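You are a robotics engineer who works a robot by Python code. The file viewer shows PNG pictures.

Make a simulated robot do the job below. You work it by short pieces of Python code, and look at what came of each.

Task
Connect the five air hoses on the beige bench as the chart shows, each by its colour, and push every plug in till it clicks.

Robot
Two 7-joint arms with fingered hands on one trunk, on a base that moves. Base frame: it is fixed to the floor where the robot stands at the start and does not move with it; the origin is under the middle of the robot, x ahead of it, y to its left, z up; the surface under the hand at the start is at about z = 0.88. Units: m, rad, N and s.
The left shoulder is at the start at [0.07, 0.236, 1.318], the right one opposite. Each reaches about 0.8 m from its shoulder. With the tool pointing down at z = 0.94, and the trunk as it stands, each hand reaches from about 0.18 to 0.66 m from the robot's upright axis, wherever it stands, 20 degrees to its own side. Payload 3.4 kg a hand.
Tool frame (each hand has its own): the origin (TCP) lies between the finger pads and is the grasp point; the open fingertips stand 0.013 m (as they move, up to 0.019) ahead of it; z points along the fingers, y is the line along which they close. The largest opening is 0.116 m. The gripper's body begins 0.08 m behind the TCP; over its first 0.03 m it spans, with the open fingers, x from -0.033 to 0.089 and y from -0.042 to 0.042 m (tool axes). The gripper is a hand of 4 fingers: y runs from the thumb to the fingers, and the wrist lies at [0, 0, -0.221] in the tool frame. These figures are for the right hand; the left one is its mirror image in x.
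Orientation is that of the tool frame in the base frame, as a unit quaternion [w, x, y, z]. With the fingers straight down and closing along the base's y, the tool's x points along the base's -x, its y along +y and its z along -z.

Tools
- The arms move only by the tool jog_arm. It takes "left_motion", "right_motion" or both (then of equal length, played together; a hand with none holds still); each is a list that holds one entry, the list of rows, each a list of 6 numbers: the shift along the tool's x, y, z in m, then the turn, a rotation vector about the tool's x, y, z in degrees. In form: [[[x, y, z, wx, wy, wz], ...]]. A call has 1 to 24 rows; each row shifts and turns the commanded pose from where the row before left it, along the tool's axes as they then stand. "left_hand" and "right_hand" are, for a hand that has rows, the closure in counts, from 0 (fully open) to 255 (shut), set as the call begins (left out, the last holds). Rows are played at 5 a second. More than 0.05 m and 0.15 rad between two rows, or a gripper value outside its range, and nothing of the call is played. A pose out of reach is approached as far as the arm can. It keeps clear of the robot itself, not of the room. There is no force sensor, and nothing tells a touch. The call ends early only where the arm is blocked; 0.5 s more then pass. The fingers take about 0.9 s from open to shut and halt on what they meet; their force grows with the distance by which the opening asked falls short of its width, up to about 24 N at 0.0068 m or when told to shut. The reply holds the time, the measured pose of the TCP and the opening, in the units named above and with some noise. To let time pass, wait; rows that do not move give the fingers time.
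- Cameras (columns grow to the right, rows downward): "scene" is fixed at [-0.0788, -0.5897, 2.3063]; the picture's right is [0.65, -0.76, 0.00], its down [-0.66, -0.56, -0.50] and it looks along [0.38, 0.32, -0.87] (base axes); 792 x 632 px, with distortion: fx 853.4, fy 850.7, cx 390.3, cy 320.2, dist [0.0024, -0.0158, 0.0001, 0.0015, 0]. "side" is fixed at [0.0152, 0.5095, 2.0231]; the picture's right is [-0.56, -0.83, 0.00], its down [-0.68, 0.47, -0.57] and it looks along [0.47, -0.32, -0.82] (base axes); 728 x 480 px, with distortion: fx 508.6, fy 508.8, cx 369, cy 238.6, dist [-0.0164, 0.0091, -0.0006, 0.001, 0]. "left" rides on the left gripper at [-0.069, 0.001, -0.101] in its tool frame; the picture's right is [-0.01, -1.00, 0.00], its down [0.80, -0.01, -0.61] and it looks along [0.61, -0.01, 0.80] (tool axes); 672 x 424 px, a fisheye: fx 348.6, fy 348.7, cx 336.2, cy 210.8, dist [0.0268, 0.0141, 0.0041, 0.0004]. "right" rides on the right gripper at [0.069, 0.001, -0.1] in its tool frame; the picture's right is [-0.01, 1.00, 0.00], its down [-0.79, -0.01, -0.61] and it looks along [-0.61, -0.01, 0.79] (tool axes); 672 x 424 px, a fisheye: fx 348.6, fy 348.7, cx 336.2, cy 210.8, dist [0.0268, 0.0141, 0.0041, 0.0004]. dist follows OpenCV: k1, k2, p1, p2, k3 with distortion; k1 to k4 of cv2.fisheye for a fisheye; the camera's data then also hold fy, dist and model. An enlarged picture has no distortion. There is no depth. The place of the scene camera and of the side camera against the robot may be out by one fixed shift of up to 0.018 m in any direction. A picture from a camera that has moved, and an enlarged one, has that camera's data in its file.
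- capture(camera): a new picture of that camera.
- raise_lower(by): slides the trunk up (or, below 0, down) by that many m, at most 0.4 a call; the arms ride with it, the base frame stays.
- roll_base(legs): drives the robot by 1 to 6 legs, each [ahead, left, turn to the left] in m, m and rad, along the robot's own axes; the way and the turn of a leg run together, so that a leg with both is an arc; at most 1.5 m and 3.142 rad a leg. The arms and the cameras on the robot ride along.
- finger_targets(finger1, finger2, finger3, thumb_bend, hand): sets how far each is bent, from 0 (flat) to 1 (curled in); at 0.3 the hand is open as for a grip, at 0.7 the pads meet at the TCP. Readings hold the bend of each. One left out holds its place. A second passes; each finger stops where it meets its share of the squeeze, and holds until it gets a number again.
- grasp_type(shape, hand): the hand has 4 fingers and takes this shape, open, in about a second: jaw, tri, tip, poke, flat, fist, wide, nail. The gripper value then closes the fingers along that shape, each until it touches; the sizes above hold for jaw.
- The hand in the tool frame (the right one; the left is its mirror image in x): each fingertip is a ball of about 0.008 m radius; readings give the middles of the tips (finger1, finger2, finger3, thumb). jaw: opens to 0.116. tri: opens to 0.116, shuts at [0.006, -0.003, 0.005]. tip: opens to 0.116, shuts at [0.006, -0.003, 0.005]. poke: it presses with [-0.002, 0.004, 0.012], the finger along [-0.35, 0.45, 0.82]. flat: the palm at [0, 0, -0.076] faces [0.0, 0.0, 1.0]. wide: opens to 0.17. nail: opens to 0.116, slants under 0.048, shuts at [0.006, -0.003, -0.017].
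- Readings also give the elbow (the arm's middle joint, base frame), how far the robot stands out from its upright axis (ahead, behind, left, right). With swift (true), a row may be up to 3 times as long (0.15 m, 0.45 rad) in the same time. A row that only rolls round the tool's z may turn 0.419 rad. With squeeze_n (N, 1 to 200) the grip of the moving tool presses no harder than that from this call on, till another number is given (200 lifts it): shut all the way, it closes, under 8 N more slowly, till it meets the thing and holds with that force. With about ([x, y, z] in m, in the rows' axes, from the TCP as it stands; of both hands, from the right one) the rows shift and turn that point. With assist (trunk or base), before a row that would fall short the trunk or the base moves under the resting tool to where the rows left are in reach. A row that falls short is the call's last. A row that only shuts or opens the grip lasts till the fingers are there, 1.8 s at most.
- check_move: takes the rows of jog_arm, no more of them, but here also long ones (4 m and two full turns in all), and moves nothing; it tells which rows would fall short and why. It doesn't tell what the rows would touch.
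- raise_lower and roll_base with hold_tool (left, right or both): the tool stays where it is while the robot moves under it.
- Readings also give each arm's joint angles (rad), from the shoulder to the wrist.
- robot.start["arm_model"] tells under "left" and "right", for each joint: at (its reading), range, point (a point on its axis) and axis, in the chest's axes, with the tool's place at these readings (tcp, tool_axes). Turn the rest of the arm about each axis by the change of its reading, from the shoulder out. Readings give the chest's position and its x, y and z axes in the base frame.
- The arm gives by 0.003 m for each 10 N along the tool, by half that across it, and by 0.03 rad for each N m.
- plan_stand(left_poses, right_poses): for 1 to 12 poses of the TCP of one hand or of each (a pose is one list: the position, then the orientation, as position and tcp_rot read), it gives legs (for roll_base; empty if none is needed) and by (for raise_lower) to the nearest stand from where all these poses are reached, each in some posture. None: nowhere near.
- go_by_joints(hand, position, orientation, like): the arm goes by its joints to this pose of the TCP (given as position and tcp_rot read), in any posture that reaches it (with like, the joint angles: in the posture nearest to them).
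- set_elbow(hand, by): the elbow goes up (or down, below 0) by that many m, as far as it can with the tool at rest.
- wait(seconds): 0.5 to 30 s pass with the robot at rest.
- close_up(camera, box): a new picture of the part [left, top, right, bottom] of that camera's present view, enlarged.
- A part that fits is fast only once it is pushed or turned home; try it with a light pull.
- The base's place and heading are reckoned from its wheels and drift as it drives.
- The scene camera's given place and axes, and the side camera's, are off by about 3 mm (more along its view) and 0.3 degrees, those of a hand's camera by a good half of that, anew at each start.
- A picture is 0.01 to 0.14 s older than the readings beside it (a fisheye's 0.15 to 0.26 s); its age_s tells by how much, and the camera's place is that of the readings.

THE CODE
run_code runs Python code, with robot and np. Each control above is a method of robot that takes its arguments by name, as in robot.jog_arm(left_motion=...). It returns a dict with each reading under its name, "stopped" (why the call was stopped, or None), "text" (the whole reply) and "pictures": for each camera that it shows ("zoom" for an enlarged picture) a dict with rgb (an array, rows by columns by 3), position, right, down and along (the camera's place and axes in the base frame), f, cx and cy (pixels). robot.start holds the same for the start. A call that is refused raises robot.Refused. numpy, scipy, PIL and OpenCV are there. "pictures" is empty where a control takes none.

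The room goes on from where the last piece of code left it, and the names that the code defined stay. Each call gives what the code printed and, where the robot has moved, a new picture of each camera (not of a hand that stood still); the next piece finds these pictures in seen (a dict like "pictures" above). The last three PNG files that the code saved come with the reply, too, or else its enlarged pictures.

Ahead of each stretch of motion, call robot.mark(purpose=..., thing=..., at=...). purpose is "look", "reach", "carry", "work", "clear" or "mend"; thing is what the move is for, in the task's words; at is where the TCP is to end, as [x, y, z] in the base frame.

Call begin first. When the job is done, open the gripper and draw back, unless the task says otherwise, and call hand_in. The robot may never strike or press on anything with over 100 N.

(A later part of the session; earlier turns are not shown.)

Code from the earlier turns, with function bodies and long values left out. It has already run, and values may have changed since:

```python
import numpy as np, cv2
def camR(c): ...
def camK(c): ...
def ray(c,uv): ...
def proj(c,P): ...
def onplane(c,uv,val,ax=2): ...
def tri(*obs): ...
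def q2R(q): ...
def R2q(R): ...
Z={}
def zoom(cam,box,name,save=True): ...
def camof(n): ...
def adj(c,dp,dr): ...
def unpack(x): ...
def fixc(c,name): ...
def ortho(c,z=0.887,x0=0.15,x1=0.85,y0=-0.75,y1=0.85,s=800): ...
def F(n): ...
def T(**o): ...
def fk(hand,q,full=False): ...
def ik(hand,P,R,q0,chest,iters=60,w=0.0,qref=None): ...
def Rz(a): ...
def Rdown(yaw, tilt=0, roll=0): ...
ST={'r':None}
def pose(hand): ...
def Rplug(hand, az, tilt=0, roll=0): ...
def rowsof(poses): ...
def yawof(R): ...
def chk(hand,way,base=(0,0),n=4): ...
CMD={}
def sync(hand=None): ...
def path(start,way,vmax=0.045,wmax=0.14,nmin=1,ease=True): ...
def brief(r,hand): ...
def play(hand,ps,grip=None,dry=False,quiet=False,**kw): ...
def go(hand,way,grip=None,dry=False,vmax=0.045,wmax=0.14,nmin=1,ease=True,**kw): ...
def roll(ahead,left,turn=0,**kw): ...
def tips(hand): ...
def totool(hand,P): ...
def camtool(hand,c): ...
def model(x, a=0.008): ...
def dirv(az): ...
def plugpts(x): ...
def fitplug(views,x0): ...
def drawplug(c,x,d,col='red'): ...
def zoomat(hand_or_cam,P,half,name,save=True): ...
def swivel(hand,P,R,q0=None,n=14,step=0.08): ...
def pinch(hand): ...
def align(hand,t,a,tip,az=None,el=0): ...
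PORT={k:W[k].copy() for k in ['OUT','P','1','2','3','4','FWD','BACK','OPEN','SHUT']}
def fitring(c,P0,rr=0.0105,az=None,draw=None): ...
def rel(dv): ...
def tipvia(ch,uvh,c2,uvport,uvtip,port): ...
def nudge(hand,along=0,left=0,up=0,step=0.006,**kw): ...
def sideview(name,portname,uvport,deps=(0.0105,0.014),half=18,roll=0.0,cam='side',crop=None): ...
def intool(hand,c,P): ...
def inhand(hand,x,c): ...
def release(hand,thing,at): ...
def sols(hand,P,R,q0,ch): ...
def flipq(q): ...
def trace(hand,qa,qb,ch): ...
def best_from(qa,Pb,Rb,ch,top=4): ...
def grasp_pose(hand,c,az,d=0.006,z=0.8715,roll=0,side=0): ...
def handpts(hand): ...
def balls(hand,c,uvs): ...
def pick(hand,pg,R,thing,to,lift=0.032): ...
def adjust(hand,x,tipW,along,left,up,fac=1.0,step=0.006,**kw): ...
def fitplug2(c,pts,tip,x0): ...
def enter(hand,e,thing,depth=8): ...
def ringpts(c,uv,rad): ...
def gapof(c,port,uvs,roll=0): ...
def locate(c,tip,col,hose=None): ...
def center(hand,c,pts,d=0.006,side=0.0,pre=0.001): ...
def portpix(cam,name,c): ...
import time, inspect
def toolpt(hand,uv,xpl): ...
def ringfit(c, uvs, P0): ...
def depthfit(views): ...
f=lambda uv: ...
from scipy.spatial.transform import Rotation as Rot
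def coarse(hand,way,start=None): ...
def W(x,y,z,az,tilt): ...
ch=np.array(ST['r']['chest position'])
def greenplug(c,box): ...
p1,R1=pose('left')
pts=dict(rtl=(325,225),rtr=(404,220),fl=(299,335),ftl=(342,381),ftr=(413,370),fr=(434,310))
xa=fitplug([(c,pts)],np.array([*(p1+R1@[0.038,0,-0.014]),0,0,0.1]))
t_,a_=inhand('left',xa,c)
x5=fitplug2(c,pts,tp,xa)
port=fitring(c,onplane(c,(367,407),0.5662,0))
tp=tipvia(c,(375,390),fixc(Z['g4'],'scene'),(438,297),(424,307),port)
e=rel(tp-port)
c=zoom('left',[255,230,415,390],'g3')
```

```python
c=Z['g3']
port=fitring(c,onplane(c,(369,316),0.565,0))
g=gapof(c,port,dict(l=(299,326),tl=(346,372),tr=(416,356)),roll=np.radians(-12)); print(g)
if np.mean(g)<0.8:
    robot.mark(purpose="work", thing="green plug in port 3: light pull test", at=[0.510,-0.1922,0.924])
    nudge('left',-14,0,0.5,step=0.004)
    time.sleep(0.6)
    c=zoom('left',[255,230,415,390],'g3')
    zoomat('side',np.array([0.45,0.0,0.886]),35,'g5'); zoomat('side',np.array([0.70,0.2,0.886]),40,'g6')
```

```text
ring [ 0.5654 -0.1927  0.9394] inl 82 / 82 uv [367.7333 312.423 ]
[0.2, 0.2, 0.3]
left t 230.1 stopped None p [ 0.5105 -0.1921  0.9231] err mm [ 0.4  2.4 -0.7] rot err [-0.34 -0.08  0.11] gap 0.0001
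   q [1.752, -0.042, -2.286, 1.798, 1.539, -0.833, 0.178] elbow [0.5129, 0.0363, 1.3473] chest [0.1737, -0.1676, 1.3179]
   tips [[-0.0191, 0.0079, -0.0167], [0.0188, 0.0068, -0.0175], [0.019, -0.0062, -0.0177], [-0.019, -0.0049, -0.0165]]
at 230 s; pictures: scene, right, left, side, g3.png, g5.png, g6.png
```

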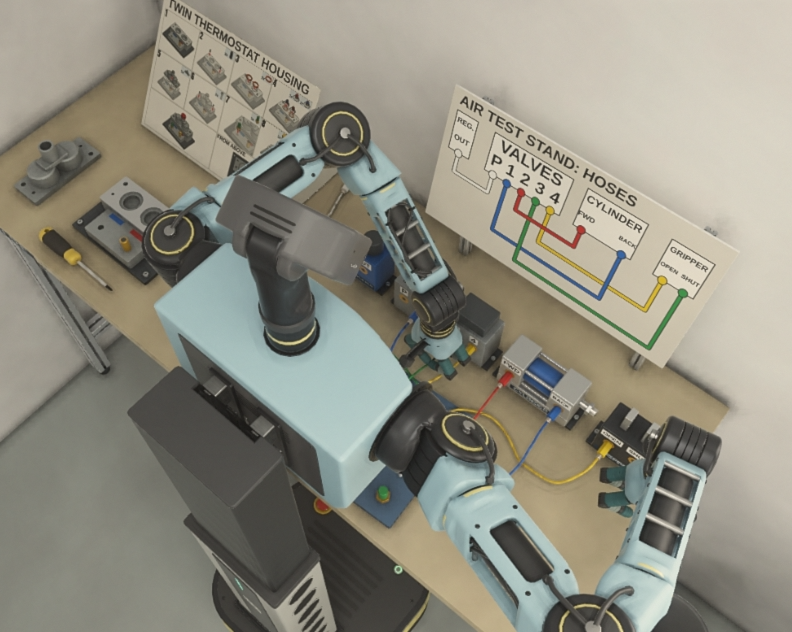

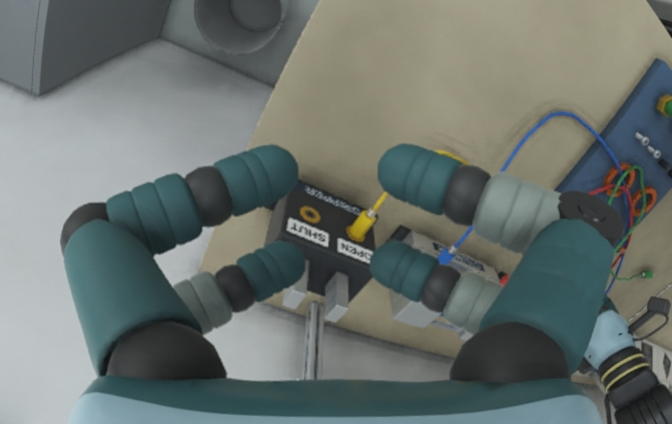

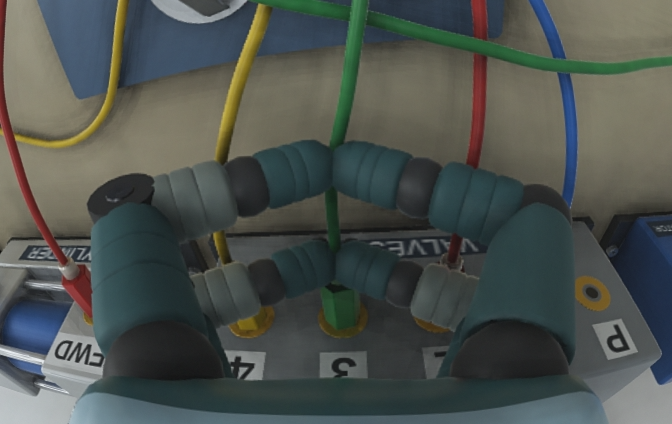

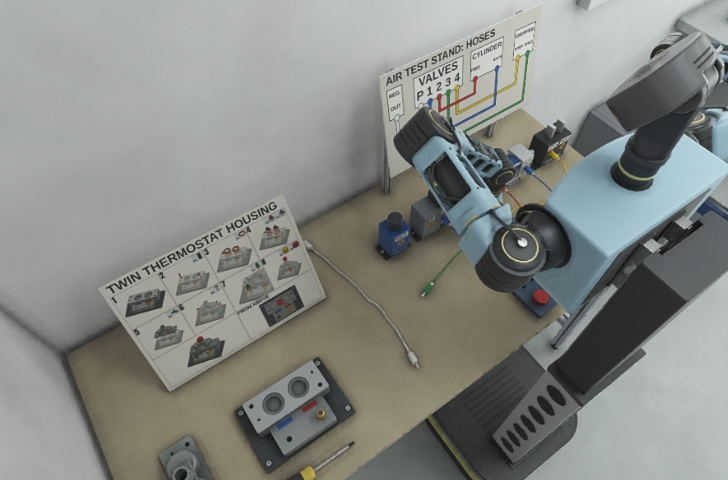

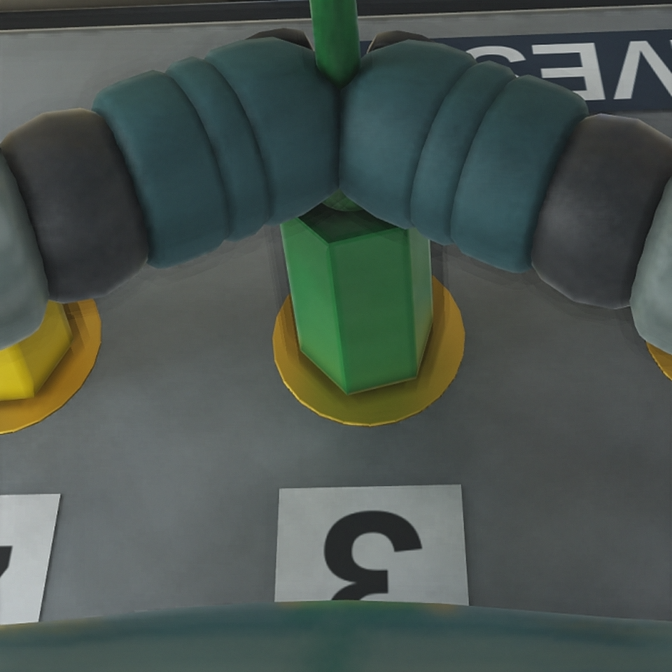

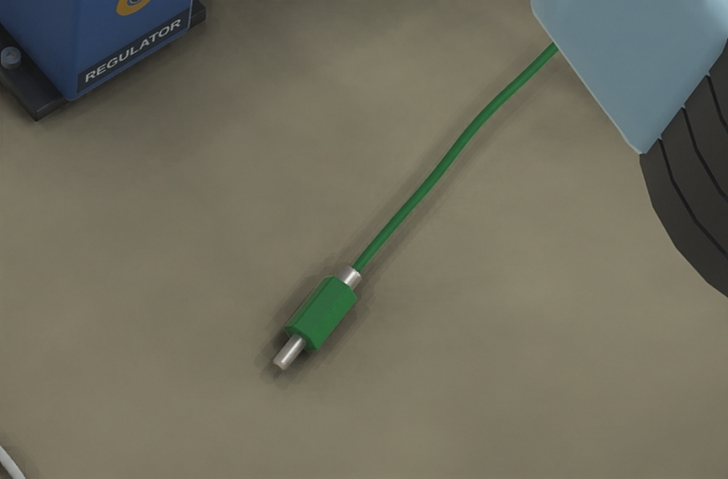

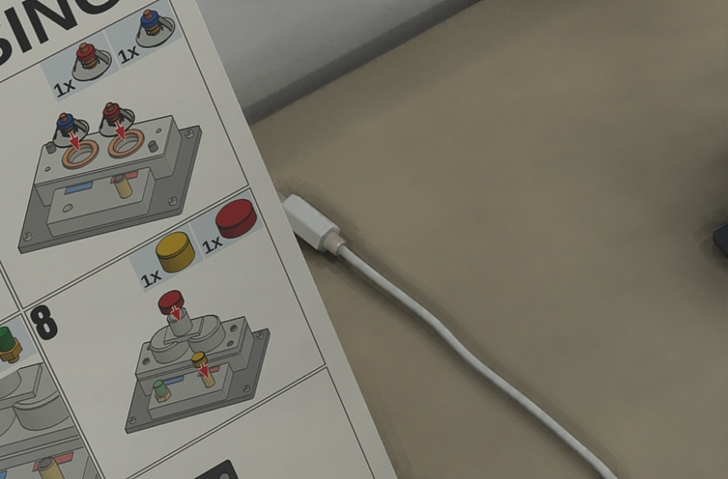

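```python
cs=fixc(Z['g5'],'side')
cenG2,azG2=locate(cs,(280,364),(355,271))
print('hose',[onplane(cs,u,0.885).round(4) for u in [(400,217),(440,170),(480,120)]])
pbR,RbR=grasp_pose('right',cenG2+[0,0.001,0],azG2,d=0.006); print(pbR)
for q0 in ([1.3,-0.2,-2.1,1.4,-1.7,1.1,1.5],[1.1,-0.2,-1.8,1.4,-1.7,1.1,1.5],[1.5,-0.2,-2.3,1.4,-1.7,1.0,1.5]):
    out=ik('right',pbR,RbR,np.array(q0,float),ch); print(out[0].round(2),round(float(out[1]),4),out[2].round(2))
zoomat('side',np.array([0.33,0.177,0.886]),25,'g6'); zoom('right',[540,110,672,300],'g1')
```

```text
centre [0.4378 0.0315 0.886 ] az 107.6 len 0.0497
hose [array([ 0.4534, -0.0183,  0.885 ]), array([ 0.4609, -0.0441,  0.885 ]), array([ 0.4696, -0.0713,  0.885 ])]
[ 0.4493 -0.0037  0.8715]
[ 1.26 -0.4  -2.09  1.23 -1.72  1.11  1.43] 0.0001 [ 0.46 -0.28  1.23]
[ 1.17 -0.35 -1.99  1.23 -1.85  1.2   1.4 ] 0.0 [ 0.46 -0.28  1.21]
[ 1.27 -0.4  -2.09  1.23 -1.71  1.11  1.43] 0.0002 [ 0.46 -0.27  1.23]
at 230 s; pictures: g6.png, g1.png
```

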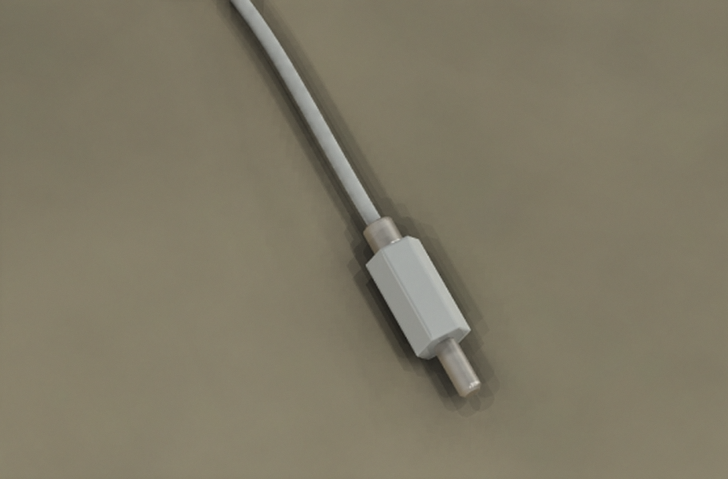

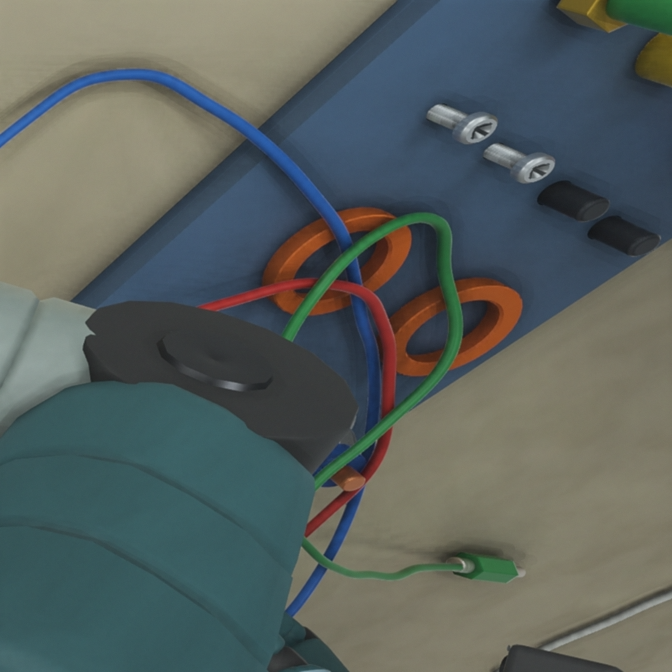

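```python
cs=fixc(Z['g6'],'side')
cenW,azW=locate(cs,(471,388),(378,225))
print('hose',[onplane(cs,u,0.883).round(4) for u in [(345,172),(300,93),(245,10)]])
azW=azW%360
pbW,RbW=grasp_pose('left',cenW+[-0.001,0.002,0],azW,d=0.006); print(pbW,azW)
def follow(hand,start,way,q,chest,show=True):
    last=start
    for (P,R) in way:
        for s in np.linspace(0.2,1,5):
            Pi=last[0]+(P-last[0])*s; Ri=last[1]@Rot.from_rotvec(Rot.from_matrix(last[1].T@R).as_rotvec()*s).as_matrix()
            q,err,el=ik(hand,Pi,Ri,q,chest)
        last=(P,R)
        if show: print('  ',P.round(3),q.round(2),round(float(err),4),el.round(2))
    return q
ch=np.array([0.172,-0.167,1.317])
for d in ([-0.06,0.05,0],[-0.04,0.06,0]):
    d=np.array(d); print(d)
    out=ik('right',pbR,RbR,np.array([1.3,-0.2,-2.1,1.4,-1.7,1.1,1.5]),ch+d); print(' R',out[0].round(2),round(float(out[1]),4),out[2].round(2))
    st=(CMD['left'][0]+d,CMD['left'][1])
    follow('left',st,[(np.array([0.512,-0.17,1.01])+d,Rplug('left',8)),W(0.46,0.07,0.985,90,0),W(0.40,0.165,0.935,160,0),(pbW+[0,0,0.034],RbW),(pbW,RbW)],np.array(ST['r']['left_joint angles']),ch+d)
```

```text
centre [0.3133 0.1757 0.886 ] az 171.9 len 0.0465
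hose [array([0.3497, 0.1704, 0.883 ]), array([0.3731, 0.167 , 0.883 ]), array([0.3992, 0.165 , 0.883 ])]
[0.3499 0.1723 0.8715] 171.86629214183674
[-0.06  0.05  0.  ]
 R [ 1.32 -0.22 -2.08  1.29 -1.7   1.08  1.29] 0.0 [ 0.43 -0.27  1.24]
   [ 0.452 -0.12   1.01 ] [ 1.93  0.14 -2.16  1.94  1.76 -0.96  0.2 ] 0.0 [0.44 0.13 1.4 ]
   [0.46  0.07  0.985] [ 2.11  0.7  -2.57  2.23  1.55 -0.84  1.33] 0.0 [0.38 0.28 1.41]
   [0.4   0.165 0.935] [ 1.89  1.34 -2.57  2.34  1.11 -1.05  2.32] 0.0 [0.26 0.38 1.32]
   [0.35  0.172 0.906] [ 1.71  1.47 -2.57  2.41  0.87 -1.03  2.56] 0.0 [0.22 0.39 1.3 ]
   [0.35  0.172 0.872] [ 1.59  1.33 -2.57  2.31  0.8  -0.91  2.67] 0.0 [0.26 0.38 1.3 ]
[-0.04  0.06  0.  ]
 R [ 1.34 -0.19 -2.1   1.4  -1.73  1.07  1.38] 0.0 [ 0.45 -0.27  1.24]
   [ 0.472 -0.11   1.01 ] [ 1.93  0.14 -2.16  1.94  1.76 -0.96  0.2 ] 0.0 [0.46 0.14 1.4 ]
   [0.46  0.07  0.985] [ 2.11  0.67 -2.56  2.29  1.5  -0.83  1.44] 0.0 [0.4  0.29 1.41]
   [0.4   0.165 0.935] [ 1.86  1.36 -2.57  2.41  1.04 -1.07  2.38] 0.0 [0.27 0.39 1.31]
   [0.35  0.172 0.906] [ 1.65  1.48 -2.57  2.46  0.79 -1.05  2.62] 0.0 [0.24 0.4  1.3 ]
   [0.35  0.172 0.872] [ 1.54  1.34 -2.57  2.36  0.71 -0.93  2.75] 0.0 [0.28 0.39 1.29]
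at 230 s; pictures: none, as the robot has not moved
```

```python
release('left','green hose at port 3',[0.512,-0.175,1.01])
p0,R0=CMD['left']
go('left',[(p0+[0,0,0.03],R0),(np.array([0.512,-0.175,1.01]),Rplug('left',8))])
robot.mark(purpose="reach", thing="second green plug (right hand) and near white plug (left hand)", at=list(map(float,pbR)))
roll(-0.06,0.05)
sync('left'); sync('right')
def rows_of(start,ps):
    p,R=start; rows=[]
    for q,S in ps:
        rows.append([*map(float,R.T@(np.array(q)-p)),*map(float,np.degrees(Rot.from_matrix(R.T@S).as_rotvec()))]); p,R=np.array(q),S
    return rows
wL=[W(0.46,0.07,0.99,85,0),W(0.405,0.165,0.945,152,0),(pbW+[0,0,0.036],RbW)]
wR=[(np.array([0.47,-0.40,1.06]),Rplug('right',55)),(np.array([0.47,-0.15,1.02]),Rplug('right',90)),(pbR+[0.003,-0.012,0.085],Rplug('right',azG2-2)),(pbR+[0,0,0.035],RbR)]
psL=path(CMD['left'],wL); psR=path(CMD['right'],wR); print(len(psL),len(psR), type(psL[0]))
n=max(len(psL),len(psR))
psL=path(CMD['left'],wL,nmin=n); psR=path(CMD['right'],wR,nmin=n); print(len(psL),len(psR))
print(robot.check_move(left_motion=[rows_of(CMD['left'],psL)],right_motion=[rows_of(CMD['right'],psR)])['text'])
```

```text
gap 0.0223
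left t 232.9 stopped None p [ 0.511  -0.1731  1.01  ] err mm [-1.   1.9  0. ] rot err [-0.44 -0.26  0.14] gap 0.0223
   q [1.916, 0.147, -2.138, 1.958, 1.726, -0.974, 0.237] elbow [0.5054, 0.0878, 1.3996] chest [0.171, -0.166, 1.3182]
base [0.1093, -0.1148, -0.004] stopped None L [0.4482, -0.1216, 1.0111] R [0.3759, -0.5627, 1.1024]
23 17 <class 'tuple'>
23 17
Traceback (most recent call last):
  File "code159", line 17, in <module>
    print(robot.check_move(left_motion=[rows_of(CMD['left'],psL)],right_motion=[rows_of(CMD['right'],psR)])['text'])
          ~~~~~~~~~~~~~~~~^^^^^^^^^^^^^^^^^^^^^^^^^^^^^^^^^^^^^^^^^^^^^^^^^^^^^^^^^^^^^^^^^^^^^^^^^^^^^^^^^
Refused: give rows for one hand, or as many for the one as for the other
at 234 s; pictures: scene, right, left, side
```

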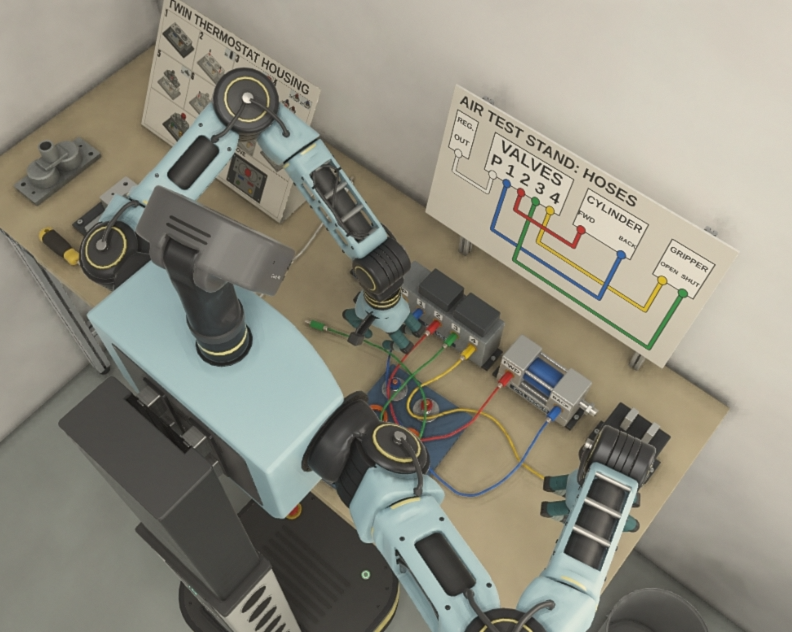

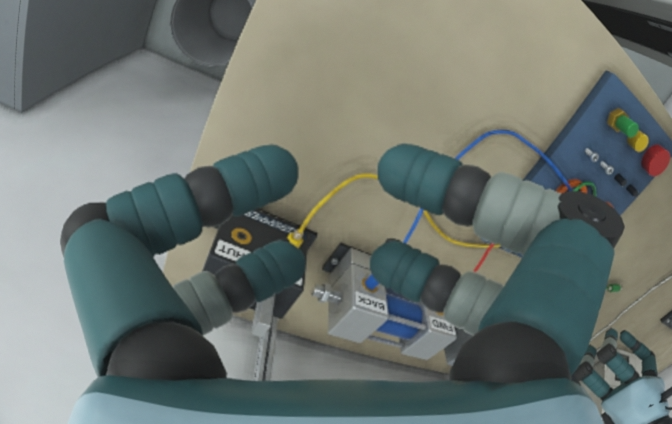

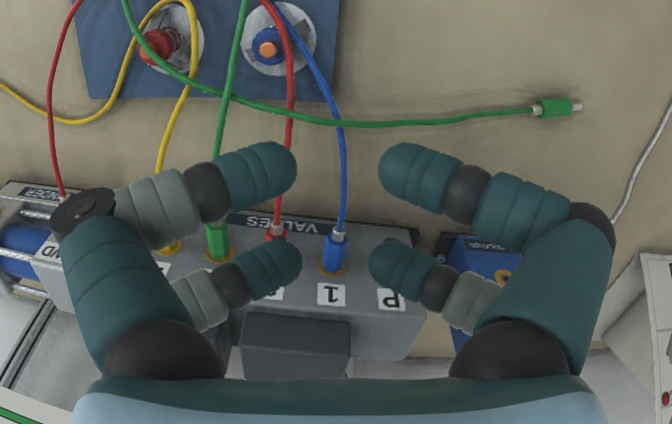

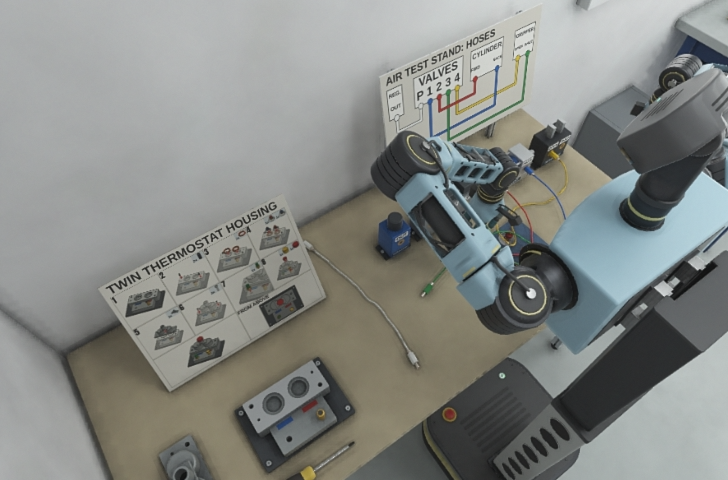

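```python
def resample(start,ps,n):
    al=[start]+list(ps); m=len(ps); out=[]
    for i in range(1,n+1):
        u=i*m/n; k=min(int(u),m-1); s=u-k
        (p,R),(q,S)=al[k],al[k+1]
        out.append((p+(q-p)*s, R@Rot.from_rotvec(Rot.from_matrix(R.T@S).as_rotvec()*s).as_matrix()))
    return out
psR2=resample(CMD['right'],psR,23)
print(robot.check_move(left_motion=[rows_of(CMD['left'],psL)],right_motion=[rows_of(CMD['right'],psR2)])['text'])
r=ST['r']; print(r['right_joint angles'],r['right_elbow'],r['left_joint angles'],r['left_elbow'])
```

```text
every row is in reach
left fingertips at the last pose, as now bent (base frame): [[0.374, 0.187, 0.924], [0.336, 0.193, 0.924], [0.331, 0.155, 0.925], [0.369, 0.15, 0.924]]
right fingertips at the last pose, as now bent (base frame): [[0.44, -0.029, 0.921], [0.428, 0.007, 0.921], [0.465, 0.018, 0.921], [0.476, -0.018, 0.921]]
[1.002, 2.128, -1.159, 2.304, -1.414, 1.316, 1.269] [0.0805, -0.6006, 1.3942] [1.916, 0.148, -2.14, 1.96, 1.724, -0.972, 0.241] [0.442, 0.1352, 1.3975]
at 234 s; pictures: scene, side
```

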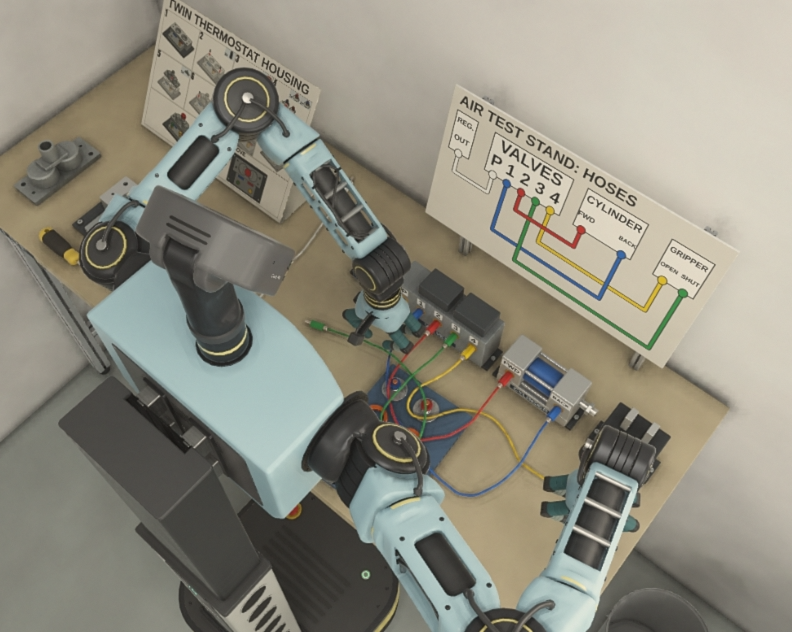

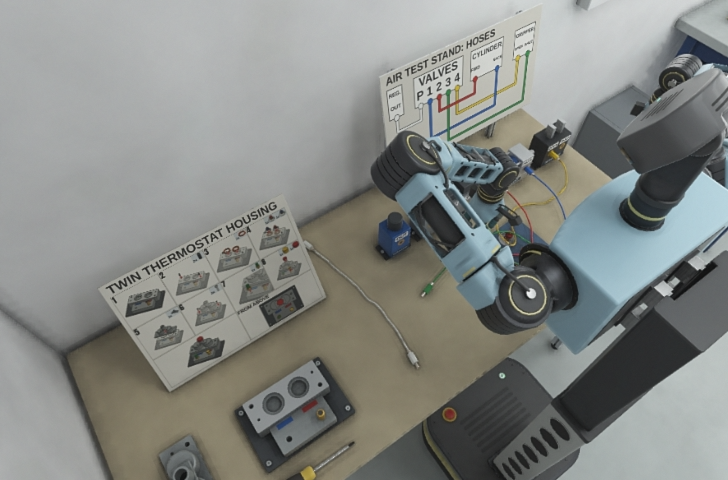

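```python
def both(psL,psR,**kw):
    r=robot.jog_arm(left_motion=[rows_of(CMD['left'],psL)],right_motion=[rows_of(CMD['right'],psR)],**kw)
    ST['r']=r
    if r['stopped'] is None:
        CMD['left']=(np.array(psL[-1][0]),psL[-1][1]); CMD['right']=(np.array(psR[-1][0]),psR[-1][1])
    else:
        sync('left'); sync('right')
    print('stopped',r['stopped'])
    for h in ('left','right'):
        print(h,pose(h)[0],'err',((pose(h)[0]-CMD[h][0])*1000).round(1),r[h+'_joint angles'],r[h+'_elbow'],r[h+'_finger_gap'])
    if 'short' in r['text']: print(r['text'][:400])
    return r
robot.mark(purpose="reach", thing="second green plug (right hand) and near white plug (left hand)", at=list(map(float,pbR+[0,0,0.035])))
both(psL,psR2)
time.sleep(0.7)
c=zoom('right',[255,150,415,310],'g2'); zoomat('scene',PORT['3']-[0.012,0,0],28,'g4')
```

```text
stopped None
left [0.3526 0.1731 0.9072] err [ 2.7  0.8 -0.3] [1.408, 1.503, -2.251, 2.421, 0.864, -1.065, 2.539] [0.2168, 0.3925, 1.2924] 0.0223
right [ 0.4527 -0.0048  0.9043] err [ 3.4 -1.1 -2.2] [0.976, -0.066, -1.59, 1.403, -2.162, 1.501, 1.19] [0.4019, -0.3036, 1.1658] 0.0218
at 240 s; pictures: scene, right, left, side, g2.png, g4.png
```

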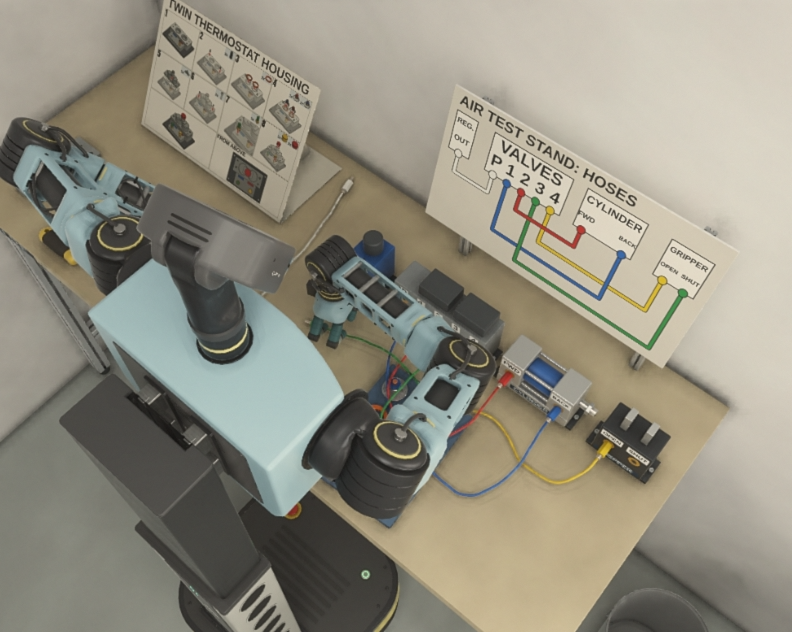

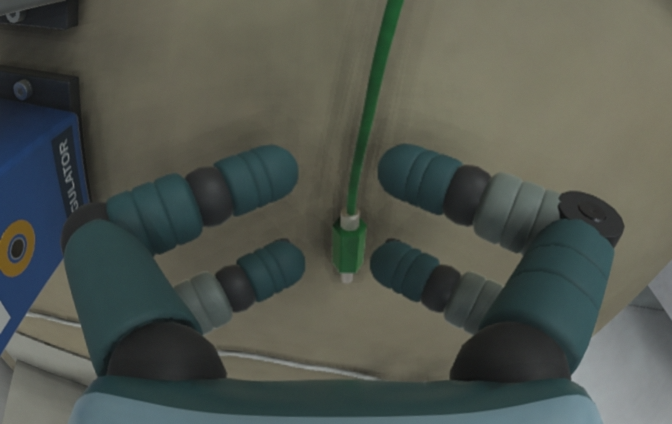

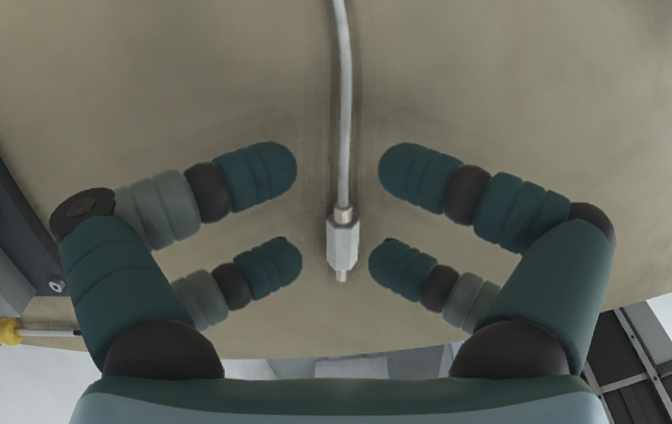

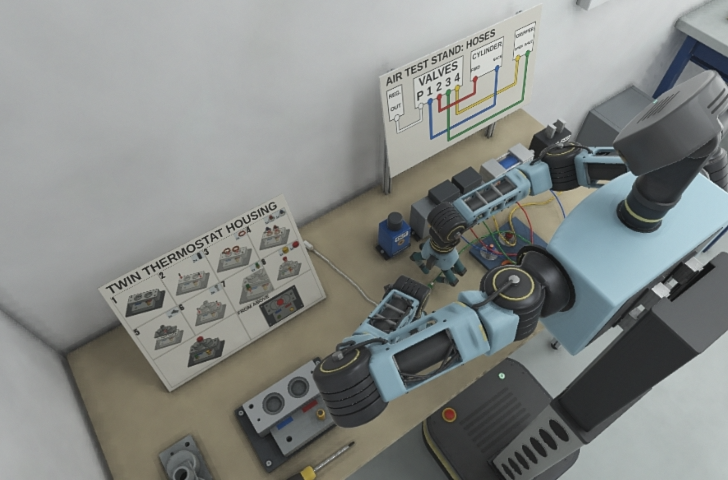

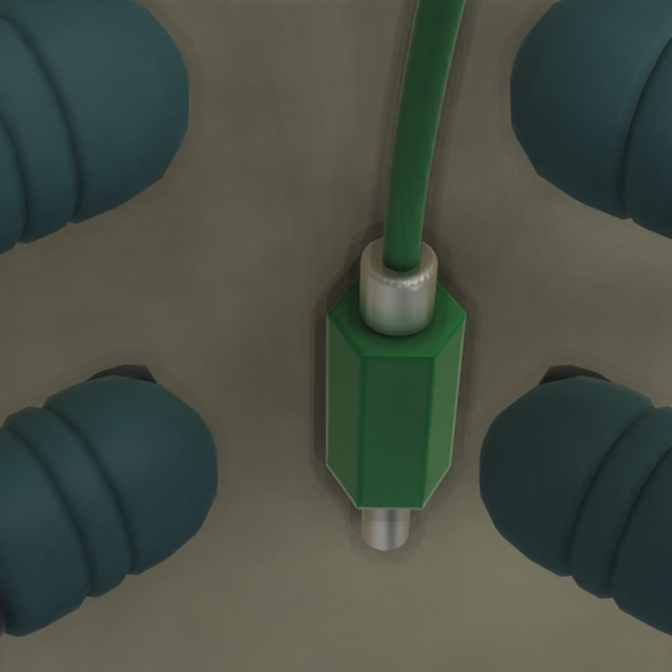

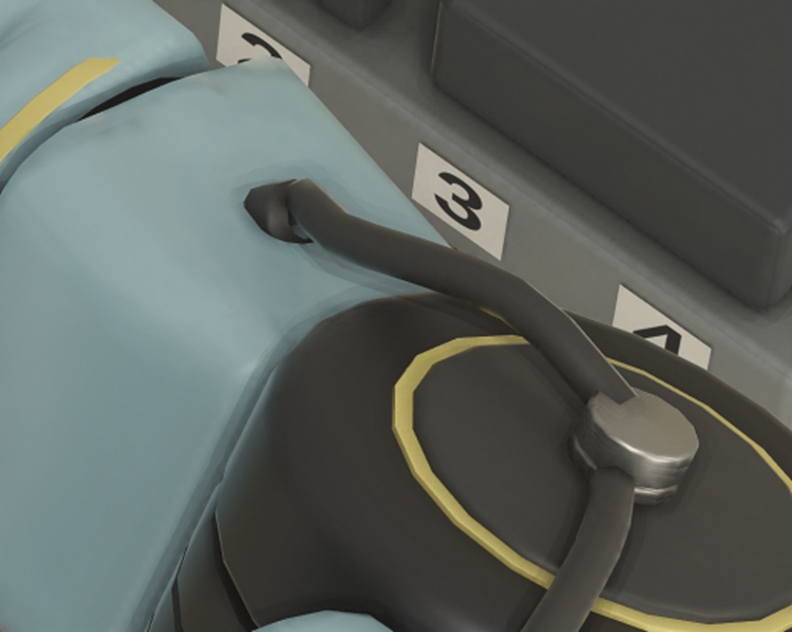

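```python
c=Z['g2']
pts=dict(rl=(328,316),rr=(466,316),rtl=(361,358),rtr=(434,358),fl=(327,463),ftl=(358,508),ftr=(423,508),fr=(452,463))
pg,R=center('right',c,pts,d=0.006,side=0); print(pg, CMD['right'][0], pose('right')[0])
cr=seen['right']
p1,R1=pose('right')
for uv in [(353,205),(360,160),(370,105),(383,45)]:
    Q=onplane(cr,uv,0.884); print(uv,(R1.T@(Q-p1)*1000).round(1))
```

```text
plug [0.4351 0.032  0.8843] ypr [106.658    6.3917   0.2239] res 1.8
size [-0.0415  0.0057  0.0185] plane [-0.0399  0.0056  0.0168]
shift [-0.0028  0.0055  0.0321]
[ 0.4432 -0.0027  0.8744] [ 0.4493 -0.0037  0.9065] [ 0.4527 -0.0048  0.9043]
(353, 205) [-17.4   7.   20.3]
(360, 160) [ 4.2  9.4 20.3]
(370, 105) [26.9 12.4 20.4]
(383, 45) [48.7 16.2 20.5]
at 240 s; pictures: none, as the robot has not moved
```

```python
cs=fixc(Z['g5'],'side')
curve=np.array([(355,271),(362,262),(400,217),(440,170),(480,120),(555,48)],float)
def distcurve(u):
    best=1e9
    for a,b in zip(curve[:-1],curve[1:]):
        t=np.clip(np.dot(u-a,b-a)/np.dot(b-a,b-a),0,1); d=np.linalg.norm(a+t*(b-a)-u)
        if d<abs(best): best=d*np.sign(np.cross(np.append(b-a,0),np.append(u-a,0))[2])
    return best
print('tip',tri((cs,(280,364)),(c,(385,528)))); print('collar',tri((cs,(355,271)),(c,(401,262))))
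tipS=onplane(cs,(280,364),0.8835); tipH=onplane(c,(385,528),0.8835); off=tipS-tipH; print('off',off)
for cam,uv in [(c,(401,262)),(c,(412,150)),(c,(440,10)),(cr,(370,105)),(cr,(383,45))]:
    zs=np.arange(0.875,0.92,0.0005)
    ds=[abs(distcurve(proj(cs,onplane(cam,uv,z)+off))) for z in zs]
    z=zs[int(np.argmin(ds))]; Q=onplane(cam,uv,z); print(uv,round(z,4),(R1.T@(Q-p1)*1000).round(1), 'sens px/mm',round(abs(ds[0]-ds[2]),2))
zoom('right',[300,20,440,160],'g1'); zoomat('scene',np.array([0.455,-0.03,0.89]),30,'g4')
```

```text
tip (array([0.4294, 0.0564, 0.8826]), [0.0013, 0.0013])
collar (array([0.4423, 0.0114, 0.8884]), [0.0012, 0.0012])
off [0.0016 0.0025 0.    ]
(401, 262) 0.8895 [-17.4   6.   14.8] sens px/mm 3.07
(412, 150) 0.891 [-2.9  6.8 13.3] sens px/mm 1.83
(440, 10) 0.897 [14.9  8.5  7.4] sens px/mm 0.84
(370, 105) 0.9035 [34.  10.6  0.9] sens px/mm 0.89
(383, 45) 0.9125 [53.8 12.5 -8. ] sens px/mm 0.9
at 240 s; pictures: g1.png, g4.png
```

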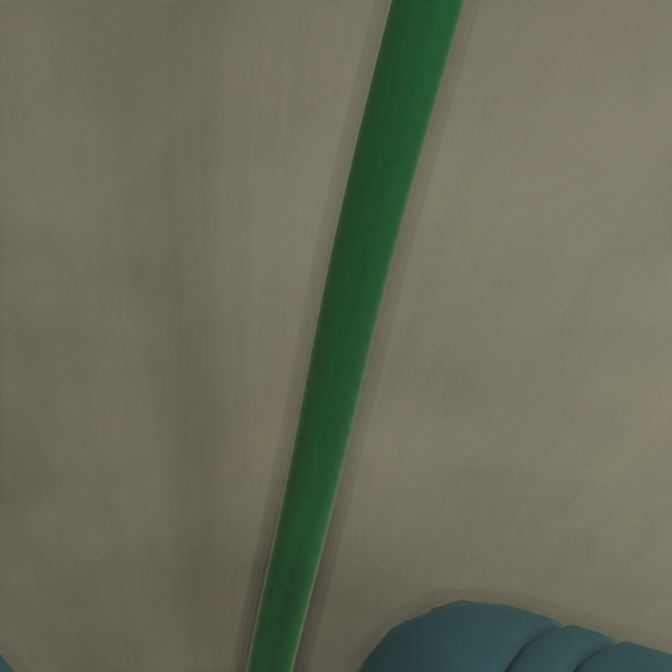

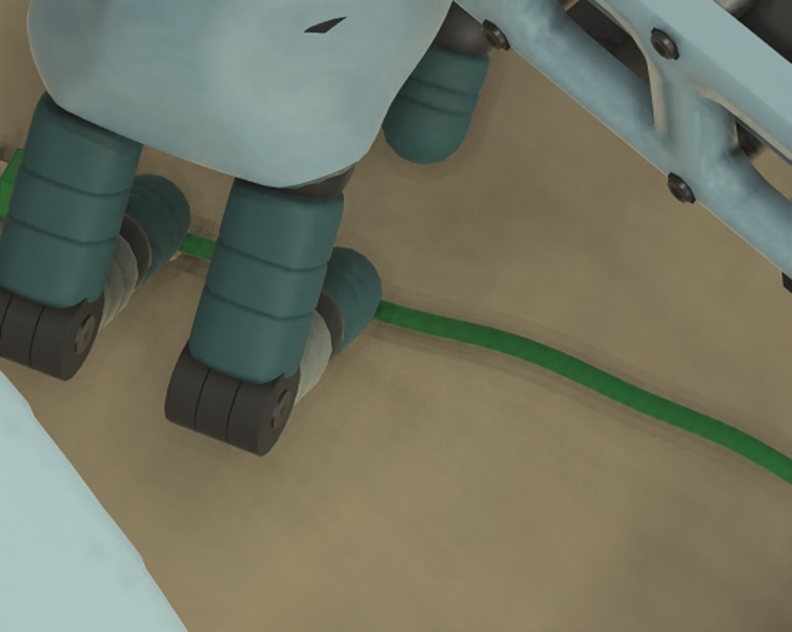

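```python
front=pg+R@np.array([-0.019,0,-0.017]); front[2]=0.8918
Rt=Rplug('right',103.8,-15.5)
print(np.round(Rt,3))
pgt=front-Rt@np.array([-0.019,0,-0.017])
print(pgt,'rear',pgt+Rt@np.array([0.019,0,-0.017]))
print(go('right',[(pgt,Rt),(pgt+[0,0,0.032],Rt)],dry=True,wmax=0.08))
import dis
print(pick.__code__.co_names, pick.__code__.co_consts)
```

```text
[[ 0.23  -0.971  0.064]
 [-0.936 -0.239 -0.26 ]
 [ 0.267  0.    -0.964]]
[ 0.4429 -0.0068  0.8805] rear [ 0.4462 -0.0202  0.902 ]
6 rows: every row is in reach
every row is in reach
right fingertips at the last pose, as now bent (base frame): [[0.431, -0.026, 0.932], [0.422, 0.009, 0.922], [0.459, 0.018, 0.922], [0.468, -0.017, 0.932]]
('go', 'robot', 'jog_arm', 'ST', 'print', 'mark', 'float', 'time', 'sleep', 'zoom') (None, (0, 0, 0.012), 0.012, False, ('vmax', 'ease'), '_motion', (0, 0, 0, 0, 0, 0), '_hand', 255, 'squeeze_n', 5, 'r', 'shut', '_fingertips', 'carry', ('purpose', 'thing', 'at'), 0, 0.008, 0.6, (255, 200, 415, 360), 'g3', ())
at 240 s; pictures: scene, side
```

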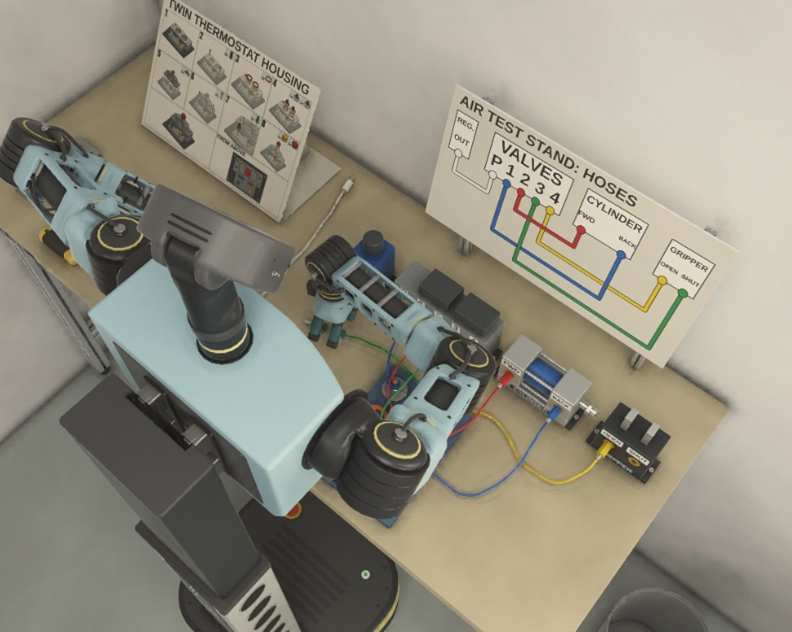

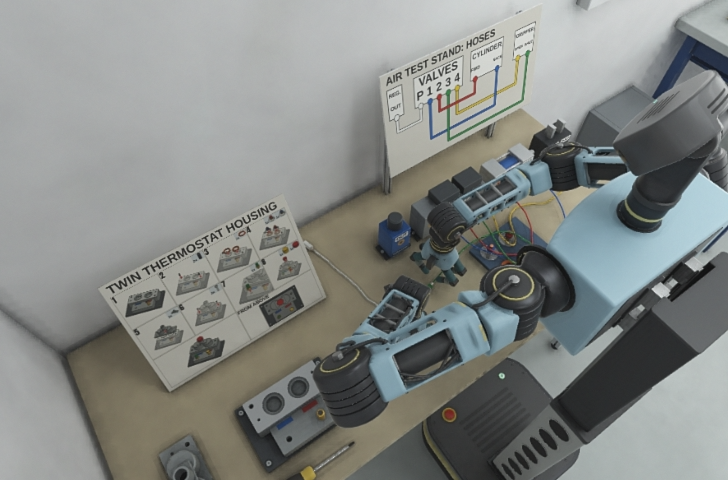

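```python
robot.mark(purpose="reach", thing="second green plug", at=list(map(float,pgt)))
go('right',[(pgt+[0,0,0.012],Rt),(pgt,Rt)],vmax=0.012,wmax=0.09,ease=False)
time.sleep(0.5)
print(tips('right'))
c=zoom('right',[255,120,415,330],'g2')
```

```text
right t 241.9 stopped None p [ 0.4454 -0.0079  0.8787] err mm [ 2.5 -1.1 -1.8] rot err [ 0.19  0.   -0.1 ] gap 0.0218
   q [0.96, -0.29, -1.709, 1.117, -2.206, 1.627, 1.269] elbow [0.3848, -0.2454, 1.168] chest [0.1126, -0.1124, 1.3164]
[[ 0.4308 -0.0255  0.9001]
 [ 0.4217  0.0096  0.8904]
 [ 0.4584  0.0186  0.89  ]
 [ 0.4671 -0.0164  0.8996]]
at 242 s; pictures: scene, right, side, g2.png
```

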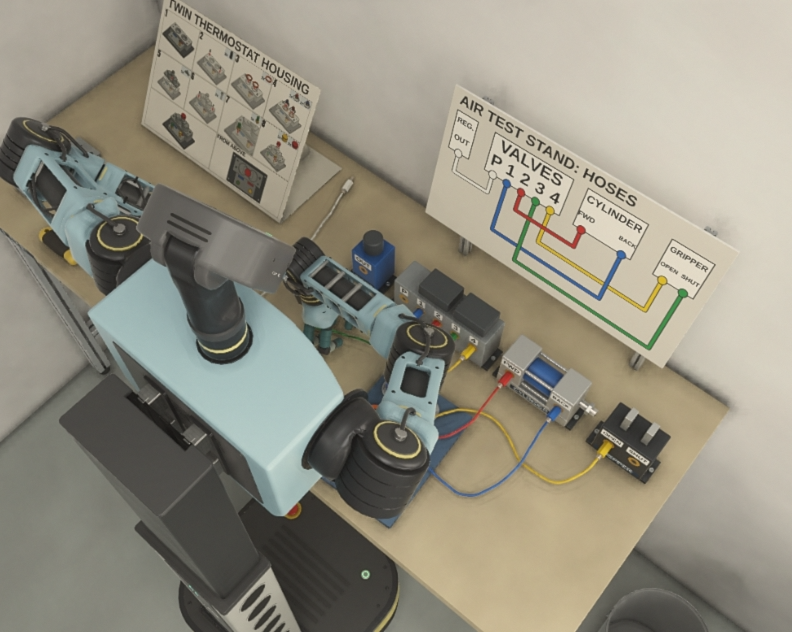

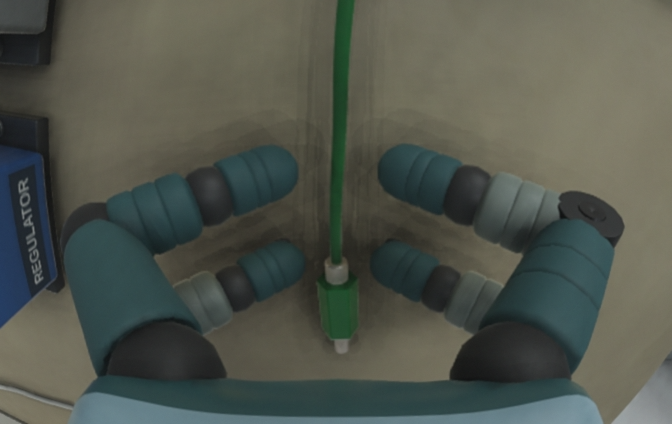

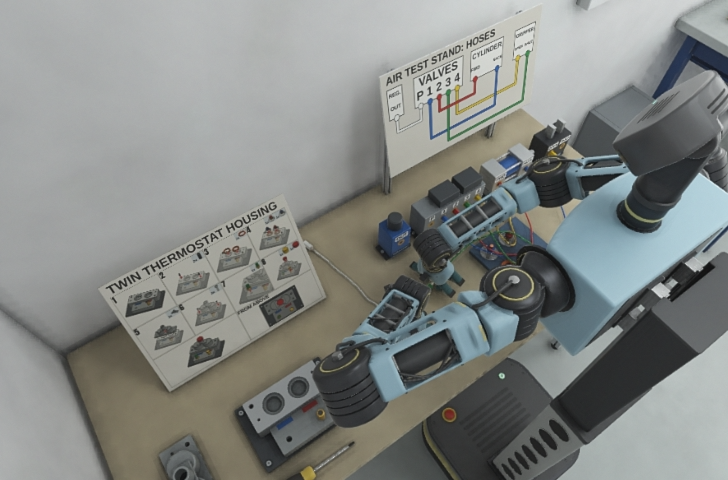

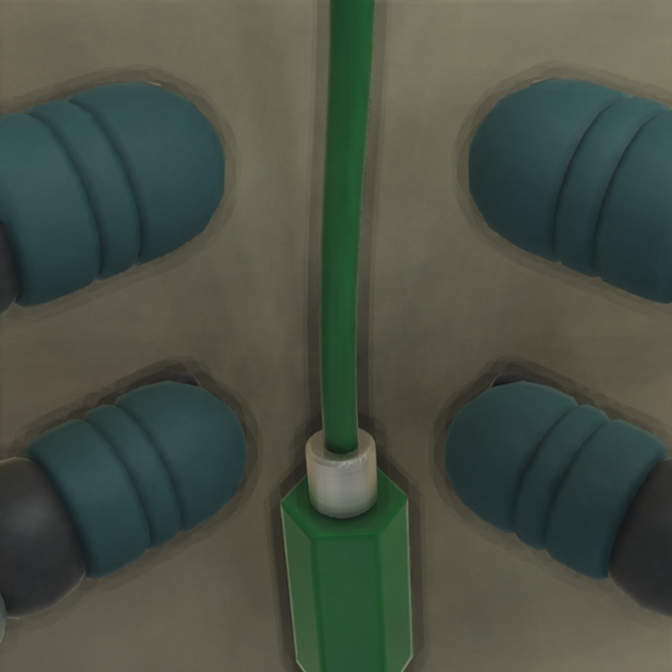

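```python
r=robot.jog_arm(right_motion=[[[0,0,0,0,0,0]]],right_hand=255,squeeze_n=5); ST['r']=r
print('shut',r['right_fingertips'])
robot.mark(purpose="carry", thing="green plug to SHUT", at=[0.505,-0.575,0.925])
go('right',[(pgt+[0,0,0.032],Rplug('right',103.8,-8))],vmax=0.008,wmax=0.04)
time.sleep(0.6)
c=zoom('right',[255,200,415,360],'g3'); print(ST['r']['right_fingertips'])
```

```text
shut [[0.0197, 0.0087, -0.0167], [-0.0194, 0.0078, -0.0171], [-0.019, -0.0071, -0.0159], [0.0187, -0.007, -0.0164]]
right t 245.1 stopped None p [ 0.4465 -0.0087  0.9112] err mm [ 3.6 -1.9 -1.3] rot err [ 0.07  0.07 -0.05] gap 0.0
   q [1.0, -0.155, -1.625, 1.344, -2.169, 1.62, 1.297] elbow [0.4025, -0.2812, 1.1723] chest [0.1127, -0.1127, 1.3164]
[[0.0197, 0.0087, -0.0167], [-0.019, 0.0095, -0.0167], [-0.019, -0.0071, -0.0159], [0.0187, -0.007, -0.0164]]
at 245 s; pictures: scene, right, side, g3.png
```

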